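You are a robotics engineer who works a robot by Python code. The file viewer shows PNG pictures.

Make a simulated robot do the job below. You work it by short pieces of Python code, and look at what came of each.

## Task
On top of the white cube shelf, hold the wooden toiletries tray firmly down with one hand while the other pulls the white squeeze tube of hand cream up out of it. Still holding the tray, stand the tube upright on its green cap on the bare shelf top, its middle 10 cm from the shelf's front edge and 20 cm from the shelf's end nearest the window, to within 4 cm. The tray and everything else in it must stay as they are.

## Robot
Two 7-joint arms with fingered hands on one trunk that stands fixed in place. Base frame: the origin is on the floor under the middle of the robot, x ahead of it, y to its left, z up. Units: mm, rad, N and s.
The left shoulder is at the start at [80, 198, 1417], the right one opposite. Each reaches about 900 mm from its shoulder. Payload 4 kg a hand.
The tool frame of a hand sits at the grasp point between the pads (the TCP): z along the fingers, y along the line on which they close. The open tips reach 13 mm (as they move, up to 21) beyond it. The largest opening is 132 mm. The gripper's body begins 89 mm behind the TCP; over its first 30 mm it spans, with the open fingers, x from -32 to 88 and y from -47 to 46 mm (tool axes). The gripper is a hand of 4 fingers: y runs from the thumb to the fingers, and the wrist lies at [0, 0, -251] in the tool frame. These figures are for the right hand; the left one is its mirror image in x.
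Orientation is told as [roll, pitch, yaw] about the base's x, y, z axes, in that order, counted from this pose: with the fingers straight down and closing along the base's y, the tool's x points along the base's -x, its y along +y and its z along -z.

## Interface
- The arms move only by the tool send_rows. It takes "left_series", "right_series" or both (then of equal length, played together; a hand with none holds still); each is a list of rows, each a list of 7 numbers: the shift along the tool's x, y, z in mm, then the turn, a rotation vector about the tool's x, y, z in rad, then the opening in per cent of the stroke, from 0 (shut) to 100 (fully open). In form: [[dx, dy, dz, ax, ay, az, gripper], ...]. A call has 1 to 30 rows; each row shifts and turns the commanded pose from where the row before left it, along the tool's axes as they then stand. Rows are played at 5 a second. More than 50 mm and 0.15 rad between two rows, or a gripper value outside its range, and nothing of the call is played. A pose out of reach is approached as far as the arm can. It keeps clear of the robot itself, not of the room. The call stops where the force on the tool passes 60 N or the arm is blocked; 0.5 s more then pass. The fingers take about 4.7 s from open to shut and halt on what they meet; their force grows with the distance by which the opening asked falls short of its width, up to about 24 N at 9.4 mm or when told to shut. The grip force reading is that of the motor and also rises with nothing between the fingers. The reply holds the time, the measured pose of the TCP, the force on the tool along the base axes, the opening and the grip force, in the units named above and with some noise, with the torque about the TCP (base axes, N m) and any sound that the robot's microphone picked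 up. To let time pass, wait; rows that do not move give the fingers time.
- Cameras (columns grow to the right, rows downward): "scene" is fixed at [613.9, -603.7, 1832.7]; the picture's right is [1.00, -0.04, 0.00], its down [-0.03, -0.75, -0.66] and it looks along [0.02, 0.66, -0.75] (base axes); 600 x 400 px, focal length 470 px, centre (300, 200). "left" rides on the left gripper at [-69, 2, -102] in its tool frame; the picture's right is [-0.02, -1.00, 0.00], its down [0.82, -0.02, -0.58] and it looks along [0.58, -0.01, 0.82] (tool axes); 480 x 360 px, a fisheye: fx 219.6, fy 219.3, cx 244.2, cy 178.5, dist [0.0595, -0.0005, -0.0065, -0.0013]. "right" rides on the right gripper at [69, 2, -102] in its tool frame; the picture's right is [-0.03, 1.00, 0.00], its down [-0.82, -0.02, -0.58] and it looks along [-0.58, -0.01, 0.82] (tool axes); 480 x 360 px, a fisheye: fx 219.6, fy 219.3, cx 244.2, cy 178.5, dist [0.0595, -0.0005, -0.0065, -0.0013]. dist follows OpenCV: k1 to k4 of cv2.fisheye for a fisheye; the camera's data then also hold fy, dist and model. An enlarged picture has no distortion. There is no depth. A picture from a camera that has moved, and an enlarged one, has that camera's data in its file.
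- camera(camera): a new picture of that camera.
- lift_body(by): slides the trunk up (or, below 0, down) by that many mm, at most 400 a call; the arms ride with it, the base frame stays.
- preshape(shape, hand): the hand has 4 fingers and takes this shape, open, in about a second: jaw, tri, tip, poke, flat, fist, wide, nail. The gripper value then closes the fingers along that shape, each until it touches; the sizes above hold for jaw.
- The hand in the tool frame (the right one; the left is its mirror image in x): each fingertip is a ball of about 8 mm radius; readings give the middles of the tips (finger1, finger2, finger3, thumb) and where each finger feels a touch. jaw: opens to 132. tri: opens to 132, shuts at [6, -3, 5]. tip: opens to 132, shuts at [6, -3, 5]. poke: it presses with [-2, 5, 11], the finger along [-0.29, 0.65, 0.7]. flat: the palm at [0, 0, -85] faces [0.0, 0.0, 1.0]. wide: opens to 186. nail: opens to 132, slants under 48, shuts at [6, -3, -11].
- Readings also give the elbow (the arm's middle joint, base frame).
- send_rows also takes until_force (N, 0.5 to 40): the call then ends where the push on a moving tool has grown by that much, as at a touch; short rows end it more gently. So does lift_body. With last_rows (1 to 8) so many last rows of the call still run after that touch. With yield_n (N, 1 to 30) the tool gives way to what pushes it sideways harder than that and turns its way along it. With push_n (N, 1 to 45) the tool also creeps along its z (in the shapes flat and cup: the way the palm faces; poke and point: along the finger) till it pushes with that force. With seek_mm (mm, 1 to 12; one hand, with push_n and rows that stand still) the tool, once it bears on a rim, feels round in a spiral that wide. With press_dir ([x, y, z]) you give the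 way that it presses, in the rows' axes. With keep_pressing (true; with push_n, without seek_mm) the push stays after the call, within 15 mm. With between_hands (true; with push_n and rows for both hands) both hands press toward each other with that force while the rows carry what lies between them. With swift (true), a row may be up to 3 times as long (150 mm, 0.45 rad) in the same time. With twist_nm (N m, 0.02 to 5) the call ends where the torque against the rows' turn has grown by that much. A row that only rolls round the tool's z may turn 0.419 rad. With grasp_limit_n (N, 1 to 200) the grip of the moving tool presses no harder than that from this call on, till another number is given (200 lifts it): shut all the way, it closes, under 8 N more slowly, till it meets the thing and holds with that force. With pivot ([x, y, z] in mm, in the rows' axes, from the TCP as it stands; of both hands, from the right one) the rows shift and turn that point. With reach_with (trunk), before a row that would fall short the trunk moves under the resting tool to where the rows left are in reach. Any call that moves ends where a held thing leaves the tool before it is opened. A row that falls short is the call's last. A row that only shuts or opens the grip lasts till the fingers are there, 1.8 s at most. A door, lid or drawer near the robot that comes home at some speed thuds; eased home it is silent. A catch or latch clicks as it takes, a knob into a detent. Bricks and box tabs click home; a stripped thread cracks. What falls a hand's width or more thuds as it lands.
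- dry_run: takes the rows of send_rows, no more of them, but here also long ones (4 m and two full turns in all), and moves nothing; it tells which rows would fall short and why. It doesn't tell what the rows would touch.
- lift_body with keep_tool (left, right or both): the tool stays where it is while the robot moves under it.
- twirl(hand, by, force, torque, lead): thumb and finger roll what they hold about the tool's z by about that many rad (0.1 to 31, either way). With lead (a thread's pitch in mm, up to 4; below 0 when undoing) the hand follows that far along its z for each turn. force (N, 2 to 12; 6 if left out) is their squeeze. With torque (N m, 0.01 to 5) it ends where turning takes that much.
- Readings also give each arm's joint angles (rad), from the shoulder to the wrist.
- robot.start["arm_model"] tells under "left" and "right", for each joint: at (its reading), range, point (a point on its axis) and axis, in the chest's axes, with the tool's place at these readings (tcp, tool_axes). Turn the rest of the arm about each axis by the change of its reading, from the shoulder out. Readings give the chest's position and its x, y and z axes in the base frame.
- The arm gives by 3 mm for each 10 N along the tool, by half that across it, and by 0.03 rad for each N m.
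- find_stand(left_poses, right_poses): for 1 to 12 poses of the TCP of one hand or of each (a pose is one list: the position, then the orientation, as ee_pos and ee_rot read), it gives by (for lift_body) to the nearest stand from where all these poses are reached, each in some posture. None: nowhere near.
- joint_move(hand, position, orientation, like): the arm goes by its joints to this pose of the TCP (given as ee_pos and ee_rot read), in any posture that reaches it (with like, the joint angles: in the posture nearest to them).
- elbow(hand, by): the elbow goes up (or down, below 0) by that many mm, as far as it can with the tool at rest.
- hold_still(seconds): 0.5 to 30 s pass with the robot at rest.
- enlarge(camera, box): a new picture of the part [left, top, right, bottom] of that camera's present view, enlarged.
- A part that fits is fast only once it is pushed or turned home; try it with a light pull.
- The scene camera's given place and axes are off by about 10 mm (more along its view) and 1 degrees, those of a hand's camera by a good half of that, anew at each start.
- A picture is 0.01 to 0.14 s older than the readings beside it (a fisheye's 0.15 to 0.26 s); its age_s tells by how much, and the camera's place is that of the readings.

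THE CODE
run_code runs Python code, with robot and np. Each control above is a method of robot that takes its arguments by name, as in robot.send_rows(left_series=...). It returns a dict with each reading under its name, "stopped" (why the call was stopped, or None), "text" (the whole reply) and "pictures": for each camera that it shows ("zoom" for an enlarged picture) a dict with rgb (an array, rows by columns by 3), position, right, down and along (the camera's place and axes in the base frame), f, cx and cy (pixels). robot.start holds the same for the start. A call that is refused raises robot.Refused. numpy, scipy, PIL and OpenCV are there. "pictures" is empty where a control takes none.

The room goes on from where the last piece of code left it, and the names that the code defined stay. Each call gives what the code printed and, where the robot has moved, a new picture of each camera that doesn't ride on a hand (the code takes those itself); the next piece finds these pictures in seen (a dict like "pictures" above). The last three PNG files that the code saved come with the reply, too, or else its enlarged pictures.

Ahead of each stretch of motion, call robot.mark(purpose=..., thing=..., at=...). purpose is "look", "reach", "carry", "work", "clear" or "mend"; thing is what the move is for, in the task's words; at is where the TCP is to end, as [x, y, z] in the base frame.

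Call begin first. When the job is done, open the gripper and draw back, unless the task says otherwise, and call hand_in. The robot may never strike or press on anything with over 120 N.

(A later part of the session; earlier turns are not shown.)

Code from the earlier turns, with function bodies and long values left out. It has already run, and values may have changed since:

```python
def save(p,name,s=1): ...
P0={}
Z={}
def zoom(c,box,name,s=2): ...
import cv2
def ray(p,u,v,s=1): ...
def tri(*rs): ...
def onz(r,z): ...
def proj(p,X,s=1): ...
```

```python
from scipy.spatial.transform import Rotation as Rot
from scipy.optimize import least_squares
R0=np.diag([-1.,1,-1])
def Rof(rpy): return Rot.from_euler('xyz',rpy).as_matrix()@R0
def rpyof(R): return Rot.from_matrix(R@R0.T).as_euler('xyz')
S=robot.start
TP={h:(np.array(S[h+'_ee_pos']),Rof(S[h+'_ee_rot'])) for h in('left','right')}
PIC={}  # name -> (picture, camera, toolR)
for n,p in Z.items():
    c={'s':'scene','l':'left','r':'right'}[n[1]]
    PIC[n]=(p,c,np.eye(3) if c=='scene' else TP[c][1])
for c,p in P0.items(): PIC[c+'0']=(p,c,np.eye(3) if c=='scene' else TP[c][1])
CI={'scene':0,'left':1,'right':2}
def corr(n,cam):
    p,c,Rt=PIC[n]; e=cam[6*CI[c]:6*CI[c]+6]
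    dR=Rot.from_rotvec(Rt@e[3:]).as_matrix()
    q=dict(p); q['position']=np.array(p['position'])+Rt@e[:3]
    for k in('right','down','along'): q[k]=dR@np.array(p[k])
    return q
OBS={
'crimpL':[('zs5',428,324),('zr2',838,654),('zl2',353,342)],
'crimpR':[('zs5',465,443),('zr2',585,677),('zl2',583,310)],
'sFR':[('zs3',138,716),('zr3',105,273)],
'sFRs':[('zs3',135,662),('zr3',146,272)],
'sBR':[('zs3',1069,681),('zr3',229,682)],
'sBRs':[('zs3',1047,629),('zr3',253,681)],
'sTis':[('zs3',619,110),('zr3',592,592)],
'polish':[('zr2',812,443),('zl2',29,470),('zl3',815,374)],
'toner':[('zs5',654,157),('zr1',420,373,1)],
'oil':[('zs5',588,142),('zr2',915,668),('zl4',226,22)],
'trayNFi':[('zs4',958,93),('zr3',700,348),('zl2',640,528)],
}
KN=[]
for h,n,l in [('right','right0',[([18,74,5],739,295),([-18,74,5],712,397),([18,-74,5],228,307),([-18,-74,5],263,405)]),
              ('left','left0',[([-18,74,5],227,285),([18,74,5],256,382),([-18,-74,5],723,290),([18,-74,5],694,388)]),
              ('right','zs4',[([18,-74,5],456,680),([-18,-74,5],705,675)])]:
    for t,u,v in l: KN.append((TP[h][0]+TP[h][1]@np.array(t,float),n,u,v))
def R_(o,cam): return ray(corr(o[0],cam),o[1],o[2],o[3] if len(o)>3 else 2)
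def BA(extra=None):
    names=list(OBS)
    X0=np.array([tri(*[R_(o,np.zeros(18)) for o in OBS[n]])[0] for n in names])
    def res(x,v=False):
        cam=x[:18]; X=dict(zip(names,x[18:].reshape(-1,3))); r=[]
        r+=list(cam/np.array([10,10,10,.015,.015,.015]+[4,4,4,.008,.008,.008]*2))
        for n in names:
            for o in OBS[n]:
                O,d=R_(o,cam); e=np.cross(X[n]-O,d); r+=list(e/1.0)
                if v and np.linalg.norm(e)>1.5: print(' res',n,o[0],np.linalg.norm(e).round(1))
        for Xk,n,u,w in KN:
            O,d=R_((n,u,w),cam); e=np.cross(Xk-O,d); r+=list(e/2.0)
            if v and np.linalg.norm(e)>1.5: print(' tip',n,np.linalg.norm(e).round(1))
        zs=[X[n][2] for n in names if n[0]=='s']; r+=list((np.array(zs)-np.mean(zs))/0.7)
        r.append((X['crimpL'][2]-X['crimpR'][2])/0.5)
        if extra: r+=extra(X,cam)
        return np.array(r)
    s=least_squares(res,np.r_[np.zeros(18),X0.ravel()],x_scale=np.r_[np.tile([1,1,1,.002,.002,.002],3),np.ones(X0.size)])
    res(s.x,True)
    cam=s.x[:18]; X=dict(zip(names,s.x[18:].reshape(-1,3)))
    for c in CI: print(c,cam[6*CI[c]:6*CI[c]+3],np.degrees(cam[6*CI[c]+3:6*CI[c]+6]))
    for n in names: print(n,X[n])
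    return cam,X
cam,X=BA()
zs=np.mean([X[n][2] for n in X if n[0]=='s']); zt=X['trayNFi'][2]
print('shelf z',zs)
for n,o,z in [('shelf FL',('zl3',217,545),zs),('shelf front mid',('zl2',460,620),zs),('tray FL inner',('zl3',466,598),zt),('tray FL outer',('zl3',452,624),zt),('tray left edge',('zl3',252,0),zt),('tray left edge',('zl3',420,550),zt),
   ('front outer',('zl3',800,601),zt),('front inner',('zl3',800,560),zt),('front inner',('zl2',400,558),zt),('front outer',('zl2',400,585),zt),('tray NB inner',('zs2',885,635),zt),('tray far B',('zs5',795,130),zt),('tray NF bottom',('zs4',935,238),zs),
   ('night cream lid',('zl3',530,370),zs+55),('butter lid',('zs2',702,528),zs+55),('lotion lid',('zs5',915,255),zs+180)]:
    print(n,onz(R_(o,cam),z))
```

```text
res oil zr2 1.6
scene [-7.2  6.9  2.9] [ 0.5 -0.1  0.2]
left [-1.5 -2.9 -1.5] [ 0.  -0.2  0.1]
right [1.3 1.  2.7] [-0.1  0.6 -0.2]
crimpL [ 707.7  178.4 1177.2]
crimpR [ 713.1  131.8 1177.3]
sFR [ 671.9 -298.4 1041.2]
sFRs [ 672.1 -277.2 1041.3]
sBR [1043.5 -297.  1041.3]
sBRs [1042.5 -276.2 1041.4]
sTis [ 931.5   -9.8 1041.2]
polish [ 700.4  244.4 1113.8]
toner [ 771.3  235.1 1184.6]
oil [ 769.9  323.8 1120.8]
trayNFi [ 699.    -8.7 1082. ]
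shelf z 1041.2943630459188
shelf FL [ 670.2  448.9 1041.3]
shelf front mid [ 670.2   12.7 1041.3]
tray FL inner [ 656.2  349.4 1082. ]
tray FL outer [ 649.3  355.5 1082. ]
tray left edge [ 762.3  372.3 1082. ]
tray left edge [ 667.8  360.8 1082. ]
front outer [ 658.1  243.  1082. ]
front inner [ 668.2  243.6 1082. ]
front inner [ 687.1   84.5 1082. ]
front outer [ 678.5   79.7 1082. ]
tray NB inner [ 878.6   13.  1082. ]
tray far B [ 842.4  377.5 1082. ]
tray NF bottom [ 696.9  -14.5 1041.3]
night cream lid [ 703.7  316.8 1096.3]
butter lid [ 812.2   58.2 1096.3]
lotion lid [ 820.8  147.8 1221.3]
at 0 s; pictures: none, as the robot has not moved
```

```python
AM=S['arm_model']
def fk(h,q,chest=None,CA=None):
    m=AM[h]; Rr=np.eye(3); t=np.zeros(3); pts=[]
    for i in range(7):
        a=np.array(m['axis'][i]); a=a/np.linalg.norm(a); p=np.array(m['point'][i])
        pts.append(Rr@p+t)
        Ri=Rot.from_rotvec(a*(q[i]-m['at'][i])).as_matrix()
        t=Rr@(p-Ri@p)+t; Rr=Rr@Ri
    c=np.array(S['chest position'] if chest is None else chest); A=np.array(S['chest axes'] if CA is None else CA).T
    return c+A@(Rr@np.array(m['tcp'])+t), A@Rr@np.array(m['tool_axes']).T, [c+A@p for p in pts]
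def ik(h,P,R,q0,chest=None):
    lo,hi=np.array(AM[h]['range']).T; q0=np.clip(q0,lo+1e-4,hi-1e-4)
    def f(q):
        p,r,_=fk(h,q,chest); return np.r_[p-P,200*Rot.from_matrix(r@R.T).as_rotvec(),2*(q-q0)]
    s=least_squares(f,q0,bounds=(lo,hi)); return s.x,np.linalg.norm(s.fun[:6])
def Rtool(psi,t,xup=True):
    psi,t=np.radians([psi,t]); z=np.array([np.cos(psi)*np.sin(t),np.sin(psi)*np.sin(t),-np.cos(t)])
    x=np.array([np.cos(psi)*np.cos(t),np.sin(psi)*np.cos(t),np.sin(t)])*(1 if xup else -1)
    return np.c_[x,np.cross(z,x),z]
def slerp(Ra,Rb,s): return Ra@Rot.from_rotvec(s*Rot.from_matrix(Ra.T@Rb).as_rotvec()).as_matrix()
def trace(h,way,q):
    for (Pa,Ra,da),(Pb,Rb,db) in zip(way[:-1],way[1:]):
        for s in np.linspace(0,1,9)[1:]:
            ch=np.array(S['chest position'])+[0,0,da+(db-da)*s]
            q,e=ik(h,np.array(Pa)+(np.array(Pb)-Pa)*s,slerp(Ra,Rb,s),q,ch)
            if e>1 or s in(0.5,1): print(h,s,np.round(q,2).tolist(),round(e,1),fk(h,q,ch)[2][3],fk(h,q,ch)[2][5])
    return q
for h in('left','right'): print(fk(h,S[h+'_joint angles'])[:2])
Rg=Rtool(86,72); G=np.array([710.4,152,1135.])
trace('right',[(*TP['right'],0),(G-70*Rg[:,2]+[0,0,120],Rg,0),(G-70*Rg[:,2],Rg,-120),(G,Rg,-120),(G+[0,0,70],Rg,-120),(np.array([771,-98,1190.]),Rtool(55,72),-120),(np.array([771,-98,1127.]),Rtool(55,72),-120)],np.array(S['right_joint angles']))
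Rl=Rtool(6.7,25,False)
trace('left',[(*TP['left'],0),(np.array([748,369,1260.]),Rl,0),(np.array([748,369,1140.]),Rl,-120),(np.array([748,369,1100.]),Rl,-120)],np.array(S['left_joint angles']))
print(robot.find_stand(left_poses=[[748,369,1100]+rpyof(Rl).tolist()],right_poses=[G.tolist()+rpyof(Rg).tolist(),[771,-98,1127]+rpyof(Rtool(55,72)).tolist()])['text'])
zoom('right',[0,0,240,120],'zr5'); zoom('left',[320,50,480,240],'zl5')
```

```text
(array([ 576.3,  261.3, 1237. ]), array([[-1., -0.,  0.],
       [-0.,  1., -0.],
       [-0., -0., -1.]]))
(array([ 611.7, -156.4, 1236.4]), array([[-1., -0.,  0.],
       [-0.,  1., -0.],
       [-0., -0., -1.]]))
right 0.5 [-0.02, 1.42, 0.03, 0.39, 2.72, 2.68, 1.44] 0.1 [ 416.9 -188.8 1406.3] [ 720.7 -182.1 1451.2]
right 0.625 [-0.02, 1.4, -0.21, 0.76, 2.86, 2.7, 1.75] 14.5 [ 414.6 -188.  1359.7] [ 711.3 -180.8 1439.1]
right 0.75 [-0.05, 1.33, -0.21, 0.94, 2.86, 2.74, 2.0] 51.1 [ 409.6 -178.6 1337.2] [ 695.5 -163.4 1448.7]
right 0.875 [-0.1, 1.29, -0.21, 1.08, 2.86, 2.69, 2.34] 88.7 [ 405.  -163.3 1324.2] [ 676.1 -135.8 1466.1]
right 1.0 [-0.19, 1.22, -0.21, 1.33, 2.86, 2.5, 2.86] 120.3 [ 392.6 -135.9 1298.6] [ 633.6  -89.5 1483.4]
right 0.125 [-0.19, 1.22, -0.21, 1.33, 2.86, 2.5, 2.86] 120.3 [ 392.6 -135.9 1283.6] [ 633.5  -89.5 1468.4]
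right 0.25 [-0.19, 1.22, -0.21, 1.33, 2.86, 2.5, 2.86] 120.3 [ 392.6 -135.9 1268.6] [ 633.5  -89.5 1453.4]
right 0.375 [-0.19, 1.22, -0.21, 1.33, 2.86, 2.5, 2.86] 120.3 [ 392.6 -135.9 1253.6] [ 633.5  -89.5 1438.4]
right 0.5 [-0.19, 1.22, -0.21, 1.33, 2.86, 2.5, 2.86] 120.3 [ 392.6 -135.9 1238.6] [ 633.5  -89.5 1423.4]
right 0.625 [-0.19, 1.22, -0.21, 1.33, 2.86, 2.5, 2.86] 120.3 [ 392.6 -135.9 1223.6] [ 633.5  -89.5 1408.4]
right 0.75 [-0.19, 1.22, -0.21, 1.33, 2.86, 2.5, 2.86] 120.3 [ 392.6 -135.9 1208.6] [ 633.5  -89.5 1393.4]
right 0.875 [-0.19, 1.22, -0.21, 1.33, 2.86, 2.5, 2.86] 120.3 [ 392.6 -135.9 1193.6] [ 633.5  -89.5 1378.4]
right 1.0 [-0.19, 1.22, -0.21, 1.33, 2.86, 2.5, 2.86] 120.3 [ 392.6 -135.9 1178.6] [ 633.5  -89.5 1363.4]
right 0.125 [-0.21, 1.21, -0.21, 1.34, 2.86, 2.46, 2.9] 121.8 [ 390.2 -129.8 1175.8] [ 629.4  -78.6 1361.6]
right 0.25 [-0.23, 1.2, -0.21, 1.35, 2.86, 2.43, 2.94] 123.2 [ 387.8 -123.8 1173.1] [ 625.3  -68.  1359.7]
right 0.375 [-0.25, 1.19, -0.21, 1.36, 2.86, 2.39, 2.98] 124.6 [ 385.3 -117.9 1170.4] [ 621.3  -57.5 1357.5]
right 0.5 [-0.27, 1.19, -0.21, 1.36, 2.86, 2.36, 3.0] 126.0 [ 383.7 -113.  1169.7] [ 619.5  -48.4 1355.6]
right 0.625 [-0.28, 1.19, -0.21, 1.35, 2.86, 2.35, 3.0] 127.4 [ 382.9 -108.9 1170.7] [ 619.7  -40.7 1354.1]
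right 0.75 [-0.29, 1.19, -0.21, 1.33, 2.86, 2.33, 3.0] 128.9 [ 382.1 -104.8 1171.7] [ 619.7  -32.9 1352.6]
right 0.875 [-0.31, 1.2, -0.21, 1.32, 2.86, 2.31, 3.0] 130.5 [ 381.3 -100.7 1172.7] [ 619.7  -25.2 1351.1]
right 1.0 [-0.32, 1.2, -0.21, 1.31, 2.86, 2.3, 3.0] 132.2 [ 380.4  -96.7 1173.7] [ 619.5  -17.5 1349.6]
right 0.125 [-0.32, 1.21, -0.21, 1.31, 2.86, 2.31, 3.0] 130.9 [ 382.1  -96.7 1178. ] [ 619.5  -18.5 1356.6]
right 0.25 [-0.32, 1.23, -0.21, 1.3, 2.86, 2.32, 3.0] 129.7 [ 383.8  -96.7 1182.3] [ 619.5  -19.5 1363.6]
right 0.375 [-0.32, 1.24, -0.21, 1.3, 2.86, 2.33, 3.0] 128.6 [ 385.4  -96.7 1186.8] [ 619.4  -20.5 1370.6]
right 0.5 [-0.31, 1.26, -0.21, 1.3, 2.86, 2.33, 3.0] 127.5 [ 387.   -96.7 1191.3] [ 619.3  -21.5 1377.7]
right 0.625 [-0.31, 1.27, -0.21, 1.29, 2.86, 2.34, 3.0] 126.4 [ 388.6  -96.7 1195.9] [ 619.2  -22.5 1384.8]
right 0.75 [-0.31, 1.28, -0.21, 1.29, 2.86, 2.35, 3.0] 125.4 [ 390.1  -96.8 1200.7] [ 619.   -23.4 1391.9]
right 0.875 [-0.31, 1.3, -0.21, 1.28, 2.86, 2.36, 3.0] 124.4 [ 391.6  -96.8 1205.5] [ 618.8  -24.3 1399. ]
right 1.0 [-0.31, 1.31, -0.21, 1.28, 2.86, 2.37, 3.0] 123.5 [ 393.   -96.8 1210.4] [ 618.6  -25.2 1406.2]
right 0.125 [-0.26, 1.29, -0.21, 1.31, 2.86, 2.39, 3.0] 120.0 [ 395.8 -113.1 1203.9] [ 621.9  -53.7 1403.2]
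right 0.25 [-0.21, 1.28, -0.21, 1.34, 2.86, 2.4, 3.0] 117.2 [ 397.9 -129.4 1198. ] [ 624.1  -82.  1400.4]
right 0.375 [-0.16, 1.26, -0.21, 1.37, 2.86, 2.41, 3.0] 115.1 [ 399.3 -145.6 1193. ] [ 625.6 -109.8 1397.7]
right 0.5 [-0.11, 1.25, -0.21, 1.39, 2.86, 2.42, 3.0] 113.8 [ 400.1 -161.5 1188.9] [ 626.3 -137.  1395.3]
right 0.625 [-0.06, 1.24, -0.21, 1.4, 2.86, 2.42, 3.0] 113.1 [ 400.3 -177.1 1185.7] [ 626.5 -163.7 1393.1]
right 0.75 [-0.01, 1.23, -0.21, 1.41, 2.86, 2.42, 3.0] 113.1 [ 400.1 -192.4 1183.4] [ 626.3 -189.7 1391.2]
right 0.875 [0.03, 1.23, -0.21, 1.41, 2.86, 2.41, 3.0] 113.8 [ 399.5 -207.2 1182.1] [ 625.8 -215.  1389.6]
right 1.0 [0.08, 1.23, -0.21, 1.41, 2.86, 2.4, 3.0] 115.1 [ 398.5 -221.5 1181.7] [ 625.2 -239.5 1388.2]
right 0.125 [0.08, 1.21, -0.21, 1.42, 2.86, 2.39, 3.0] 116.1 [ 396.9 -221.  1177.3] [ 625.5 -238.8 1381.8]
right 0.25 [0.08, 1.2, -0.21, 1.42, 2.86, 2.39, 3.0] 117.1 [ 395.3 -220.4 1173.1] [ 625.8 -238.1 1375.4]
right 0.375 [0.07, 1.18, -0.21, 1.42, 2.86, 2.38, 3.0] 118.1 [ 393.7 -219.8 1168.9] [ 626.1 -237.3 1369.1]
right 0.5 [0.07, 1.17, -0.21, 1.43, 2.86, 2.37, 3.0] 119.2 [ 392.  -219.2 1164.8] [ 626.3 -236.5 1362.7]
right 0.625 [0.07, 1.16, -0.21, 1.43, 2.86, 2.36, 3.0] 120.3 [ 390.4 -218.6 1160.8] [ 626.6 -235.7 1356.4]
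right 0.75 [0.07, 1.15, -0.21, 1.43, 2.86, 2.35, 3.0] 121.4 [ 388.7 -218.  1156.9] [ 626.9 -234.8 1350.1]
right 0.875 [0.07, 1.13, -0.21, 1.43, 2.86, 2.34, 3.0] 122.6 [ 387.  -217.4 1153.1] [ 627.2 -234.  1343.8]
right 1.0 [0.07, 1.12, -0.21, 1.44, 2.86, 2.33, 3.0] 123.8 [ 385.2 -216.8 1149.3] [ 627.4 -233.1 1337.6]
left 0.5 [0.21, 0.71, 1.01, 0.45, 1.06, -2.56, 2.47] 0.0 [ 344.1  254.3 1349.8] [ 610.1  310.4 1493. ]
left 1.0 [0.27, 0.97, 0.6, 0.57, 0.78, -2.1, 2.15] 0.0 [ 375.1  281.5 1356.4] [ 642.5  356.6 1487.8]
left 0.5 [0.27, 0.97, 0.6, 0.57, 0.78, -2.1, 2.15] 0.0 [ 375.1  281.5 1296.4] [ 642.5  356.6 1427.8]
left 1.0 [0.27, 0.97, 0.6, 0.57, 0.78, -2.1, 2.15] 0.0 [ 375.1  281.5 1236.4] [ 642.5  356.6 1367.8]
left 0.5 [0.27, 0.93, 0.59, 0.6, 0.76, -2.07, 2.13] 0.0 [ 372.5  280.8 1222.2] [ 642.5  356.6 1347.8]
left 1.0 [0.27, 0.89, 0.58, 0.62, 0.74, -2.03, 2.11] 0.0 [ 369.7  280.  1208.8] [ 642.5  356.6 1327.8]
by: None
zr5 (480, 480, 3) {'f': 225.9, 'cx': 484.3, 'cy': 484.3}
zl5 (480, 480, 3) {'f': 185.5, 'cx': 82.0, 'cy': 397.6}
at 0 s; pictures: scene, zr5.png, zl5.png
```

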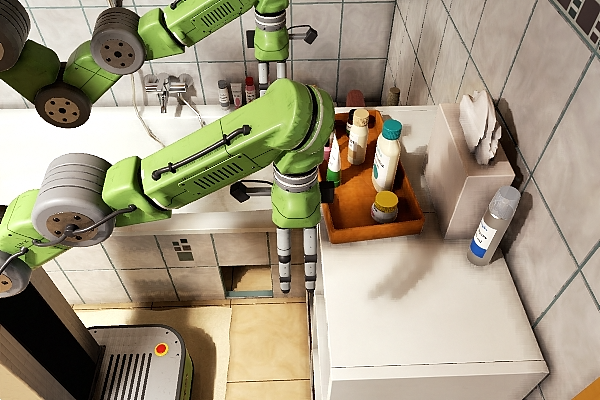

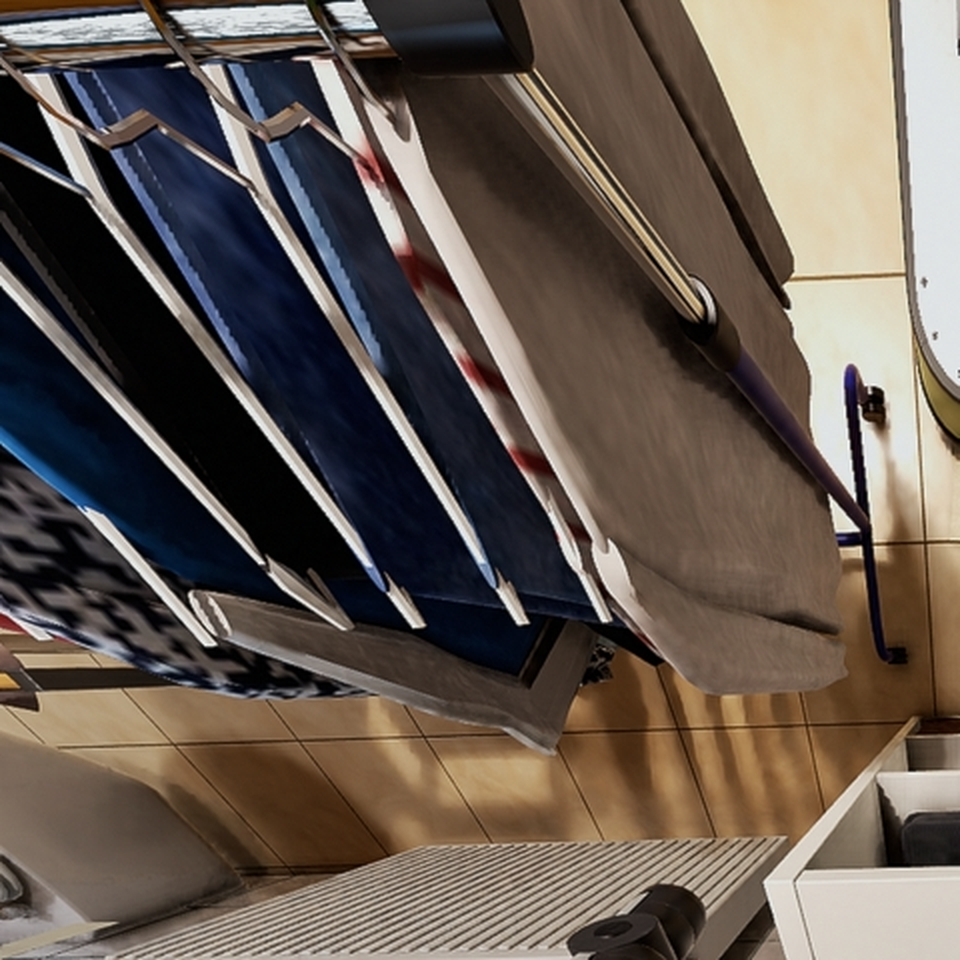

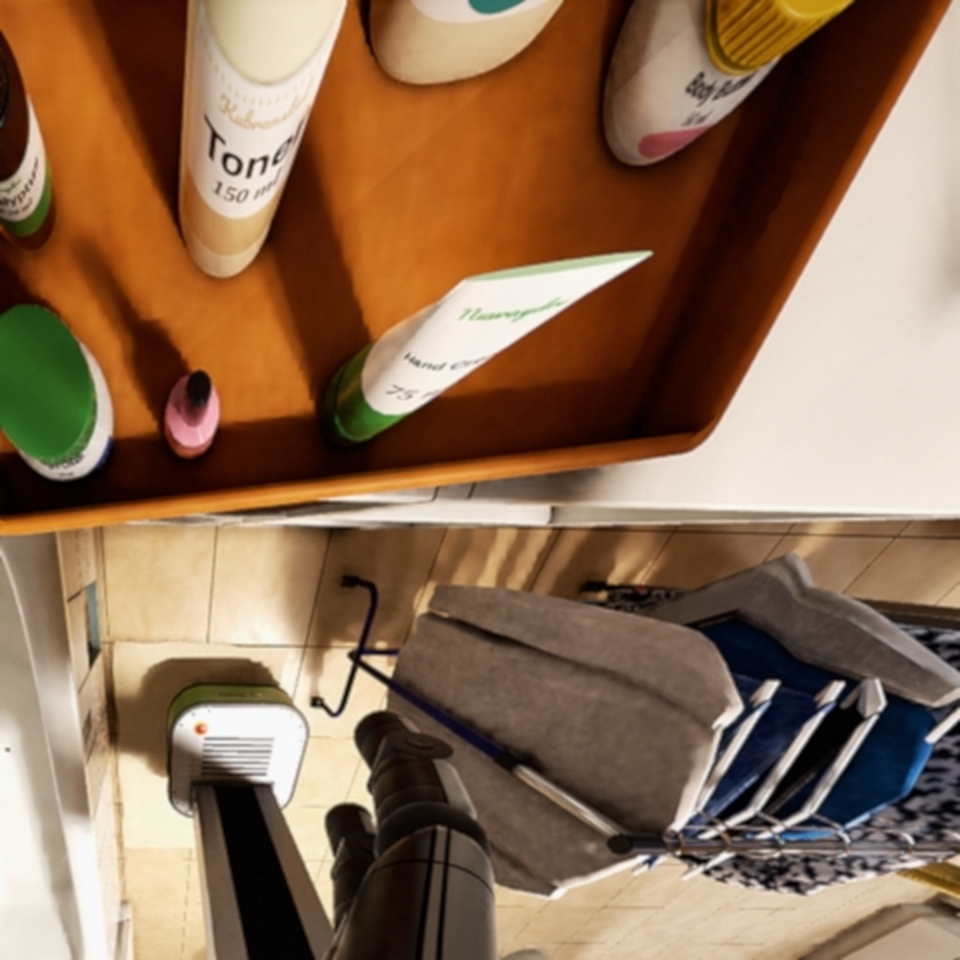

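```python
print('rail end',tri(ray(Z['zr5'],450,20,2),ray(Z['zl5'],625,845,2)))
print('collar',tri(ray(Z['zr5'],700,305,2),ray(Z['zl5'],515,770,2)))
print('hanger',tri(ray(Z['zr5'],610,575,2),ray(Z['zl5'],730,705,2)))
print('hanger2',tri(ray(Z['zr5'],520,620,2),ray(Z['zl5'],835,685,2)))
rng=np.random.default_rng(0)
ch=np.array(S['chest position'])+[0,0,-120]
def sols(P,R,h='right',ch=ch):
    out=[]
    for j5 in(-2,0,2):
        for j6 in(-1.5,1.5):
            for j7 in(-2,0,2):
                q,e=ik(h,P,R,np.array([-.1,1.1,.3,.3,j5,j6,j7]),ch)
                if e<1 and not any(np.abs(q[4:]-o[4:]).max()<0.5 for o in out): out.append(q)
    return out
for psi,t in[(86,72),(80,72),(75,60),(7,70)]:
    for up in(True,False):
        R=Rtool(psi,t,up)
        print(psi,t,up,robot.find_stand(right_poses=[G.tolist()+rpyof(R).tolist()])['text'],[np.round(q,2).tolist() for q in sols(G,R)])
print(robot.find_stand(left_poses=[[748,369,1100]+rpyof(Rl).tolist()])['text'])
for psi in(55,30,0): print(psi,robot.find_stand(right_poses=[[771,-98,1127]+rpyof(Rtool(psi,72)).tolist()])['text'])
```

```text
rail end (array([ 335. , -352.7,  976.8]), array([5.5, 5.5]))
collar (array([ 339.9, -340.1,  802. ]), array([3.2, 3.2]))
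hanger (array([ 500.5, -401.3,  924.9]), array([1.1, 1.1]))
hanger2 (array([ 527.8, -466.4,  941.2]), array([4.8, 4.8]))
86 72 True by: None [[-0.18, 1.76, -0.45, 0.03, -2.27, 1.51, 2.55], [-0.18, 1.76, -0.45, 0.03, 1.75, -1.51, 0.29]]
86 72 False by: None [[-0.18, 1.1, 0.44, 0.03, -2.37, 1.59, -0.4], [-0.18, 1.04, 0.27, 0.41, 1.72, -1.66, -2.42]]
80 72 True by: -200.0 [[-0.19, 0.85, 0.75, 0.03, -2.36, 1.48, 2.9], [-0.19, 0.82, 0.68, 0.22, 1.63, -1.52, 0.7]]
80 72 False by: -200.0 [[-0.19, 0.85, 0.75, 0.03, -2.36, 1.48, -0.24], [-0.19, 0.84, 0.42, 0.58, 1.63, -1.58, -2.3]]
75 60 True by: -100.0 [[-0.24, 0.95, 0.13, 0.96, -2.79, 1.72, -3.0], [-0.24, 0.82, 0.5, 0.64, 1.38, -1.65, 1.09]]
75 60 False by: -100.0 [[-0.24, 0.82, 0.89, 0.03, -2.64, 1.48, -0.01], [-0.24, 0.8, 0.6, 0.52, 1.38, -1.62, -2.09]]
7 70 True by: -100.0 [[-0.68, 0.34, 0.82, 0.92, -0.3, -1.19, 2.47], [-0.68, 0.26, 1.47, 0.03, 2.11, 0.9, -0.97]]
7 70 False by: -100.0 [[-0.68, 0.37, 0.75, 0.98, -0.29, -1.21, -0.68], [-0.68, 0.41, 0.65, 1.07, 2.19, 1.23, 1.78]]
by: -100.0
55 by: -200.0
30 by: -100.0
0 by: 0.0
at 0 s; pictures: scene
```

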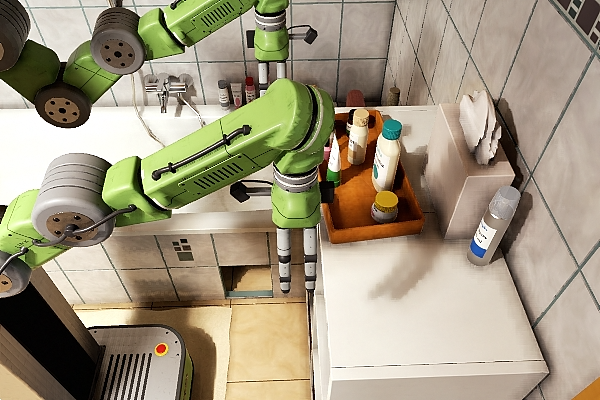

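```python
from scipy.interpolate import make_interp_spline
def ease(n):
    s=np.arange(1,n+1)/n; return s*s*(3-2*s)
def bez(pts,s):
    pts=[np.array(p,float) for p in pts]
    while len(pts)>1: pts=[a+(b-a)*s for a,b in zip(pts[:-1],pts[1:])]
    return pts[0]
def rows_from(P,R,poses,g):
    out=[]
    for i,(Pn,Rn) in enumerate(poses):
        out.append([float(v) for v in R.T@(Pn-P)]+[float(v) for v in Rot.from_matrix(R.T@Rn).as_rotvec()]+[float(g[i] if hasattr(g,'__len__') else g)])
        P,R=Pn,Rn
    return out
def path(P,R,ctrl,R1,n): return [(bez([P]+list(ctrl),s),slerp(R,R1,s)) for s in ease(n)]
for t in(20,25,30,35):
    Rl=Rtool(6.7,t,False)
    ps=path(*TP['left'],[[748,369,1150]],Rl,8)+[(np.array([748,369,1090.]),Rl)]
    print('L',t,robot.dry_run(left_series=rows_from(*TP['left'],ps,0))['text'])
for t in(60,65,70,75):
    Rg=Rtool(6.7,t,False); G=np.array([714.5,155.5,1133.])
    ps=path(*TP['right'],[G-70*Rg[:,2]],Rg,16)+[(G,Rg),(G+[0,0,70],Rg),(np.array([775,-98,1200.]),Rg),(np.array([775,-98,1120.]),Rg),(np.array([680,-110,1160.]),Rg)]
    print('R',t,robot.dry_run(right_series=rows_from(*TP['right'],ps,60))['text'])
```

```text
L 20 every row is in reach
left fingertips at the last pose, as now bent (base frame): [[756.0, 444.0, 1093.0], [723.0, 440.0, 1080.0], [740.0, 293.0, 1080.0], [773.0, 297.0, 1093.0]]
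L 25 every row is in reach
left fingertips at the last pose, as now bent (base frame): [[756.0, 444.0, 1094.0], [724.0, 440.0, 1079.0], [741.0, 293.0, 1079.0], [773.0, 297.0, 1094.0]]
L 30 every row is in reach
left fingertips at the last pose, as now bent (base frame): [[756.0, 444.0, 1096.0], [725.0, 440.0, 1078.0], [742.0, 293.0, 1078.0], [773.0, 297.0, 1096.0]]
L 35 every row is in reach
left fingertips at the last pose, as now bent (base frame): [[755.0, 444.0, 1097.0], [726.0, 440.0, 1077.0], [743.0, 293.0, 1077.0], [773.0, 297.0, 1097.0]]
R 60 every row is in reach
right fingertips at the last pose, as now bent (base frame): [[665.0, -37.0, 1143.0], [683.0, -35.0, 1175.0], [700.0, -182.0, 1174.0], [682.0, -184.0, 1143.0]]
R 65 every row is in reach
right fingertips at the last pose, as now bent (base frame): [[666.0, -37.0, 1143.0], [681.0, -36.0, 1176.0], [699.0, -183.0, 1176.0], [684.0, -184.0, 1143.0]]
R 70 every row is in reach
right fingertips at the last pose, as now bent (base frame): [[668.0, -37.0, 1143.0], [680.0, -36.0, 1177.0], [698.0, -183.0, 1176.0], [685.0, -184.0, 1143.0]]
R 75 every row is in reach
right fingertips at the last pose, as now bent (base frame): [[670.0, -37.0, 1143.0], [679.0, -36.0, 1178.0], [696.0, -183.0, 1177.0], [687.0, -184.0, 1143.0]]
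at 0 s; pictures: scene
```

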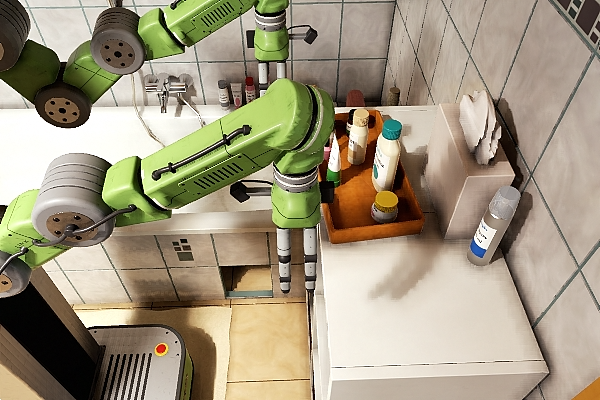

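```python
Rl=Rtool(6.7,24,False); Rg=Rtool(6.7,70,False)
G=np.array([714.5,155.5,1133.]); PL=np.array([748,368,1150.]); PR=G-70*Rg[:,2]
n=25
pl=path(*TP['left'],[[735,368,1240],PL],Rl,n)
pr=path(*TP['right'],[[590,130,1185],PR],Rg,n)
rl=rows_from(*TP['left'],pl,0); rr=rows_from(*TP['right'],pr,60)
d=robot.dry_run(left_series=rl,right_series=rr)['text']; print(d)
if 'every row is in reach' in d:
    robot.mark(purpose='reach',thing='wooden toiletries tray (left hand) and tube of hand cream (right hand)',at=PL.tolist())
    r=robot.send_rows(left_series=rl,right_series=rr); print(r['text'])
    def pose(r,h): return np.array(r[h+'_ee_pos'],float),Rof(r[h+'_ee_rot'])
    def shot(c,name,r):
        p=robot.camera(camera=c)['pictures'][c]; PIC[name]=(p,c,np.eye(3) if c=='scene' else pose(r,c)[1]); save(p,name+'.png',2); return p
    shot('left','left1',r); shot('right','right1',r)
```

```text
every row is in reach
left fingertips at the last pose, as now bent (base frame): [[756.0, 443.0, 1154.0], [723.0, 439.0, 1139.0], [741.0, 292.0, 1139.0], [773.0, 296.0, 1154.0]]
right fingertips at the last pose, as now bent (base frame): [[637.0, 221.0, 1140.0], [649.0, 222.0, 1174.0], [667.0, 75.0, 1174.0], [655.0, 74.0, 1140.0]]
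t: 6.3
left_ee_pos: [748.3, 367.1, 1151.9]
left_ee_rot: [-0.002, -0.42, 0.115]
left_wrist_force: [-0.4, -0.2, 0.4]
left_moment: [0.0, 0.03, -0.01]
left_width: 0.0
left_finger_force: 3.1
left_shape: jaw
left_fingertips: [[-18.1, 6.3, 5.3], [18.1, 6.2, 5.1], [19.0, -6.8, 5.4], [-18.1, -7.2, 5.8]]
left_joint angles: [0.272, 0.77, 0.595, 0.618, 0.677, -1.904, 2.04]
left_elbow: [358.4, 273.2, 1295.1]
right_ee_pos: [646.6, 146.2, 1158.7]
right_ee_rot: [-0.001, -1.224, 0.115]
right_wrist_force: [-0.5, 0.8, 0.2]
right_moment: [-0.03, -0.02, -0.01]
right_width: 80.2
right_finger_force: 0.0
right_shape: jaw
right_fingertips: [[17.6, 47.9, 6.2], [-17.6, 47.4, 5.6], [-17.7, -47.2, 6.2], [18.1, -48.1, 5.4]]
right_joint angles: [-0.764, 0.068, 0.761, 1.14, 2.073, 1.145, 1.997]
right_elbow: [194.9, -88.2, 1158.6]
left joints allow a turn about the tool's z of: [5.061, -1.047]
right joints allow a turn about the tool's z of: [1.047, -5.411]
trunk travel left (down, up): [-827.0, 13.0]
chest position: [3.5, 2.0, 1415.5]
chest axes: [[1.0, 0.0, -0.0028], [0.0, 1.0, -0.0013], [0.0028, 0.0013, 1.0]]
at 6 s; pictures: scene, left1.png, right1.png
```

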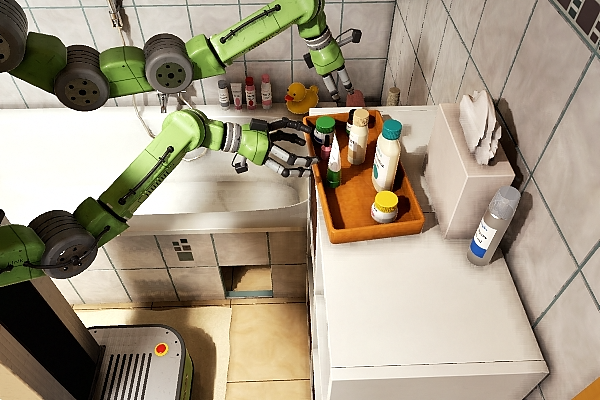

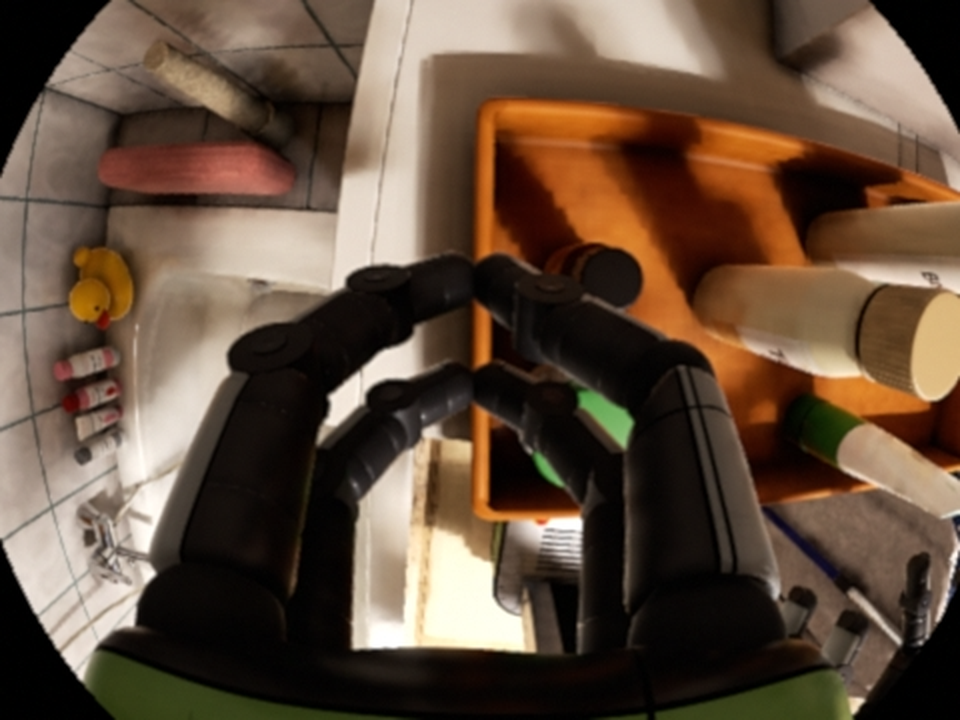

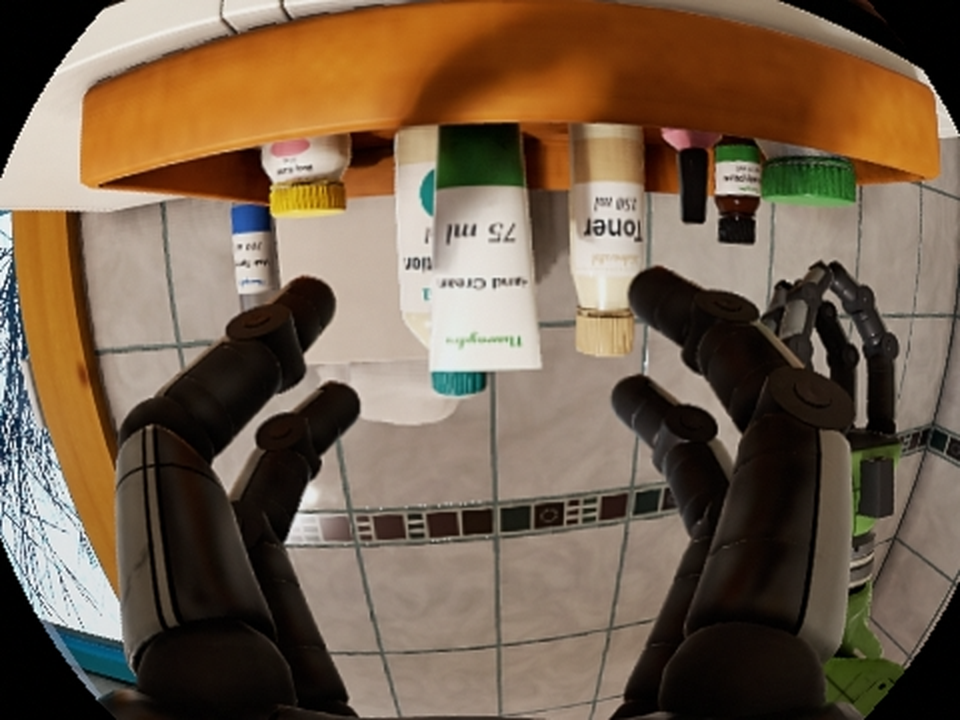

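```python
r1=r
def zm(c,box,name,r,s=2):
    p=zoom(c,box,name,s); PIC[name]=(p,c,np.eye(3) if c=='scene' else pose(r,c)[1]); return p
zm('scene',[290,70,410,195],'zs6',r)
zm('right',[180,40,400,200],'zr6',r)
zm('left',[220,40,480,280],'zl6',r)
```

```text
zs6 (400, 600, 3) {'f': 1504.3, 'cx': 140.0, 'cy': 416.0}
zr6 (480, 480, 3) {'f': 370.0, 'cx': 124.9, 'cy': 376.6}
zl6 (480, 480, 3) {'f': 163.6, 'cx': 129.0, 'cy': 350.7}
at 6 s; pictures: zs6.png, zr6.png, zl6.png
```

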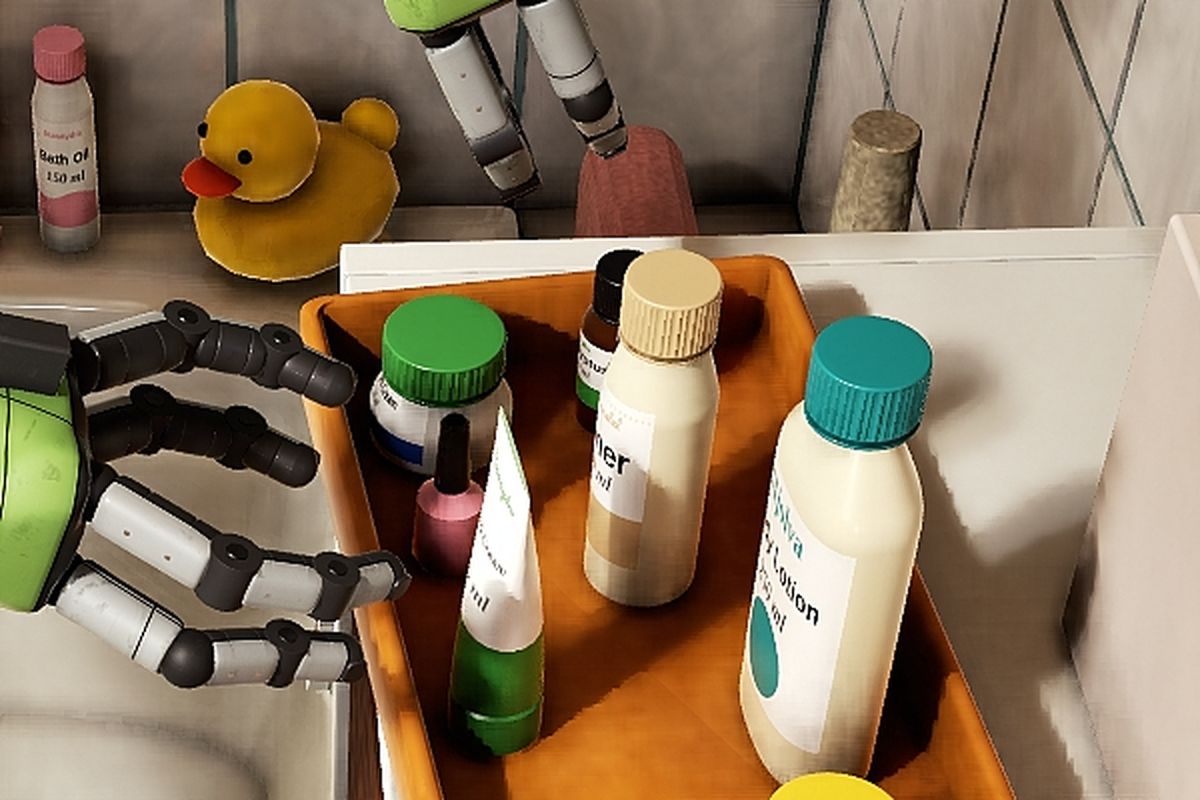

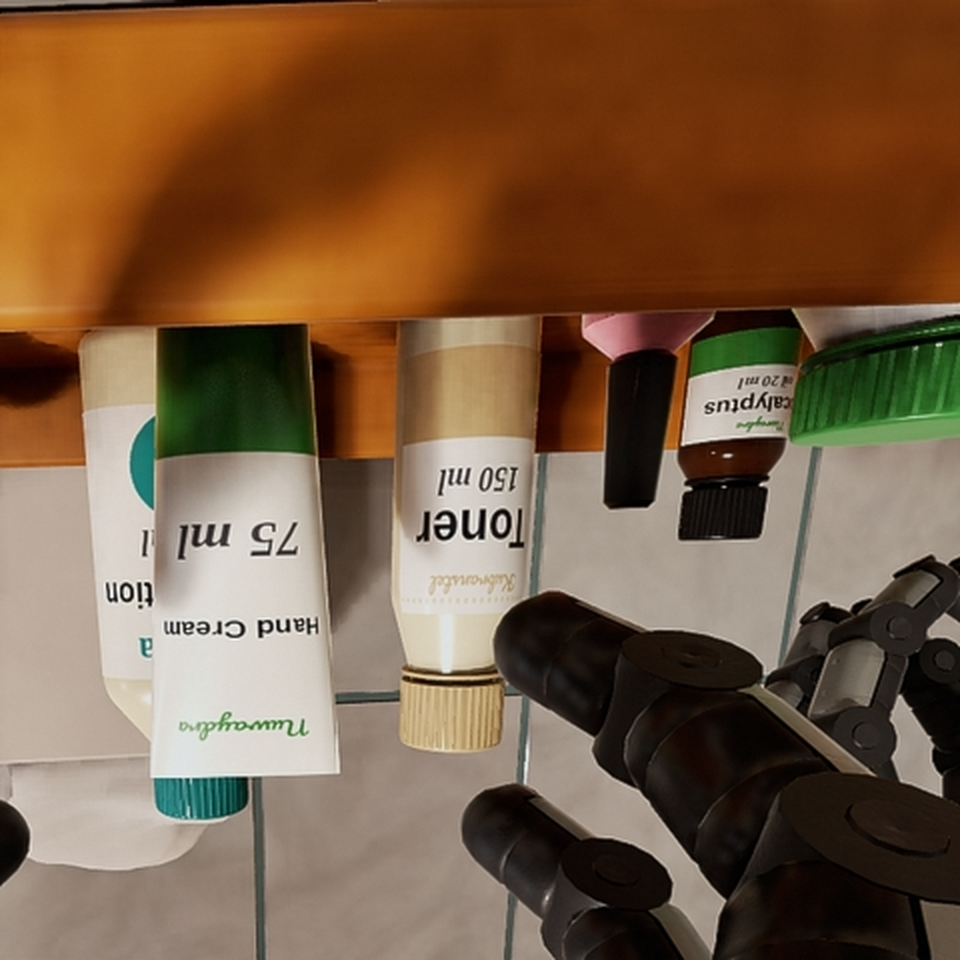

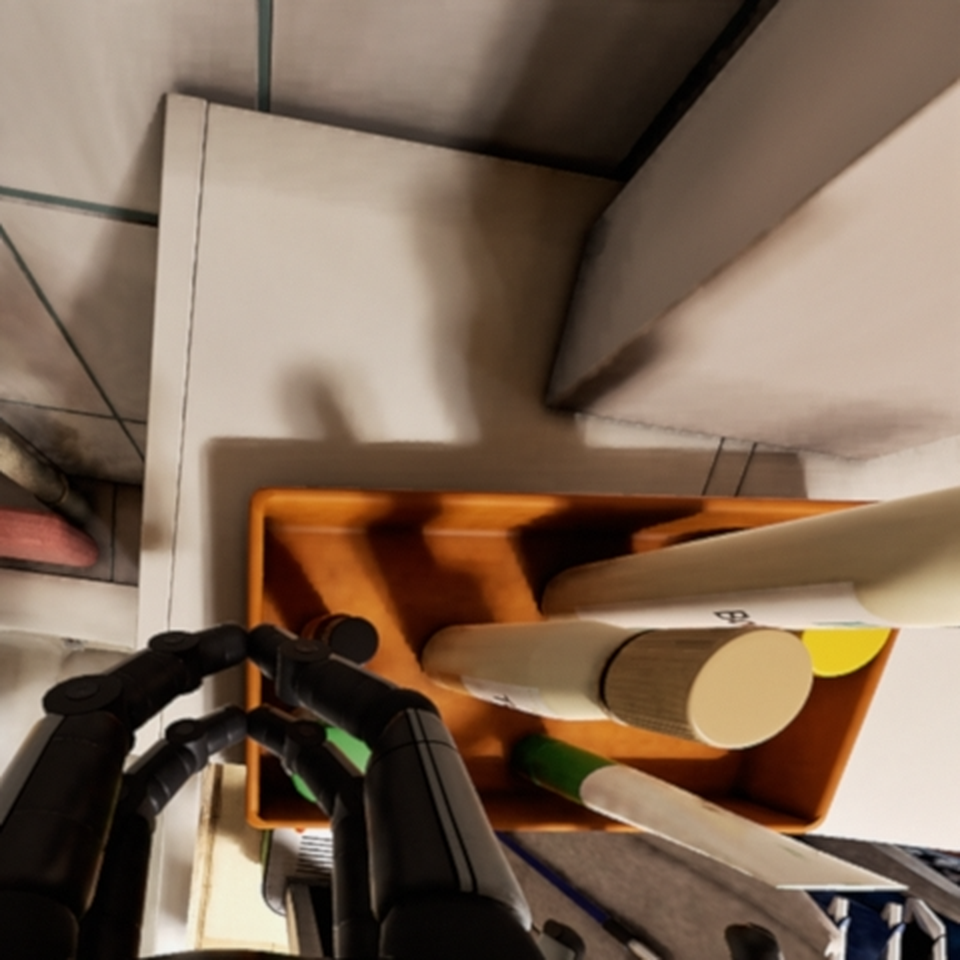

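```python
OBS['crimpL']+= [('zr6',341,774),('zl6',778,887),('zs6',501,405)]
OBS['crimpR']+= [('zr6',151,778),('zl6',906,887)]
OBS['toner']+=[('zl6',751,688),('zs6',673,279)]
OBS['oil']+=[('zl6',352,640)]
OBS['polish']+=[('zr6',629,507),('zs6',455,421)]
OBS['sFL']=[('zs6',341,244),('zl3',217,545)]
OBS['trayFLi']=[('zs6',322,309),('zl3',466,598),('zl6',262,817)]
OBS['trayBLi']=[('zs6',771,267),('zl6',266,503)]
OBS['jar']=[('zs6',444,331),('zl3',531,372)]
Pr,Rr=pose(r1,'right'); Pl,Rl1=pose(r1,'left')
for t,n,u,v in [([18,47.7,5.8],'zs6',297,464),([-18,47.7,5.8],'zs6',332,383),([18,47.7,5.8],'right1',657,294),([-18,47.7,5.8],'right1',635,400),([18,-47.7,5.8],'right1',309,303),([-18,-47.7,5.8],'right1',336,405)]:
    KN.append((Pr+Rr@np.array(t),n,u,v))
for t,n,u,v in [([-18,0,5.3],'left1',474,277),([18,0,5.3],'left1',473,384)]:
    KN.append((Pl+Rl1@np.array(t),n,u,v))
def ex(X,cam):
    z=np.array([X[n][2] for n in('trayNFi','trayFLi','trayBLi')]); return list(z-z.mean())
cam,X=BA(ex)
zs=np.mean([X[n][2] for n in X if n[0]=='s']); zt=X['trayFLi'][2]
for n,o in [('outer',('zl6',249,580)),('inner',('zl6',262,580)),('outer',('zl6',247,790)),('inner',('zl6',259,790))]: print(n,onz(R_(o,cam),zt))
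C=(X['crimpL']+X['crimpR'])/2; d=X['crimpL']-X['crimpR']; print(C,np.degrees(np.arctan2(-d[0],d[1])),np.linalg.norm(d))
nrm=np.array([np.cos(.117),np.sin(.117),0])
def onplane(r,C,n): o,d=r; return o+d*((C-o)@n)/(d@n)
for a,b in [((157,328),(307,325)),((156,460),(317,456)),((154,600),(328,600))]:
    A=onplane(R_(('zr6',)+a,cam),C,nrm);B=onplane(R_(('zr6',)+b,cam),C,nrm);print((A+B)/2,np.linalg.norm(A-B))
for t in(82,86,90):
    Rg2=Rtool(6.7,t,False); G=np.array([C[0],C[1],1130])-5.5*Rg2[:,2]
    ps=path(Pr,Rr,[G],Rg2,8)+[(G+[0,0,70],Rg2),(np.array([766,-98,1200.]),Rg2),(np.array([766,-98,1118.]),Rg2),(np.array([670,-110,1140.]),Rg2)]
    print('R',t,robot.dry_run(right_series=rows_from(Pr,Rr,ps,60))['text'])
zm('scene',[200,100,340,200],'zs7',r)
```

```text
res oil zl4 1.8
scene [-12.1   6.4  -2. ] [ 0.7 -0.3 -0.1]
left [-0.4 -2.9 -3.2] [ 0.2 -0.7  0.4]
right [0.6 0.5 3.4] [-0.3  0.6  0. ]
crimpL [ 708.5  177.  1178.6]
crimpR [ 713.6  129.6 1178.6]
sFR [ 671.6 -297.4 1041.3]
sFRs [ 671.9 -276.3 1041.4]
sBR [1042.1 -297.4 1041.4]
sBRs [1041.3 -276.6 1041.5]
sTis [ 932.3  -10.3 1041.5]
polish [ 701.5  243.6 1115.4]
toner [ 772.1  230.5 1187.9]
oil [ 772.5  322.9 1122.1]
trayNFi [ 699.2  -10.1 1084.3]
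sFL [ 672.4  448.6 1041.3]
trayFLi [ 658.3  348.4 1084.6]
trayBLi [ 840.1  370.2 1084.4]
jar [ 704.   315.4 1099.4]
outer [ 800.2  374.3 1084.6]
inner [ 801.1  367.1 1084.6]
outer [ 675.9  359.9 1084.6]
inner [ 676.8  352.4 1084.6]
[ 711.1  153.3 1178.6] 6.113832648909737 47.66433822966216
[ 711.1  152.9 1075.2] 33.14175648075289
[ 711.1  153.  1102.4] 37.07537896713111
[ 711.1  153.1 1134.5] 41.96429765018839
R 82 every row is in reach
right fingertips at the last pose, as now bent (base frame): [[669.0, -61.0, 1121.0], [674.0, -60.0, 1157.0], [686.0, -156.0, 1156.0], [680.0, -156.0, 1121.0]]
R 86 every row is in reach
right fingertips at the last pose, as now bent (base frame): [[671.0, -61.0, 1121.0], [673.0, -60.0, 1157.0], [685.0, -156.0, 1157.0], [681.0, -156.0, 1121.0]]
R 90 every row is in reach
right fingertips at the last pose, as now bent (base frame): [[672.0, -60.0, 1122.0], [672.0, -61.0, 1158.0], [683.0, -156.0, 1158.0], [682.0, -156.0, 1122.0]]
zs7 (400, 600, 3) {'f': 1880.3, 'cx': 420.0, 'cy': 400.0}
at 6 s; pictures: scene, zs7.png
```

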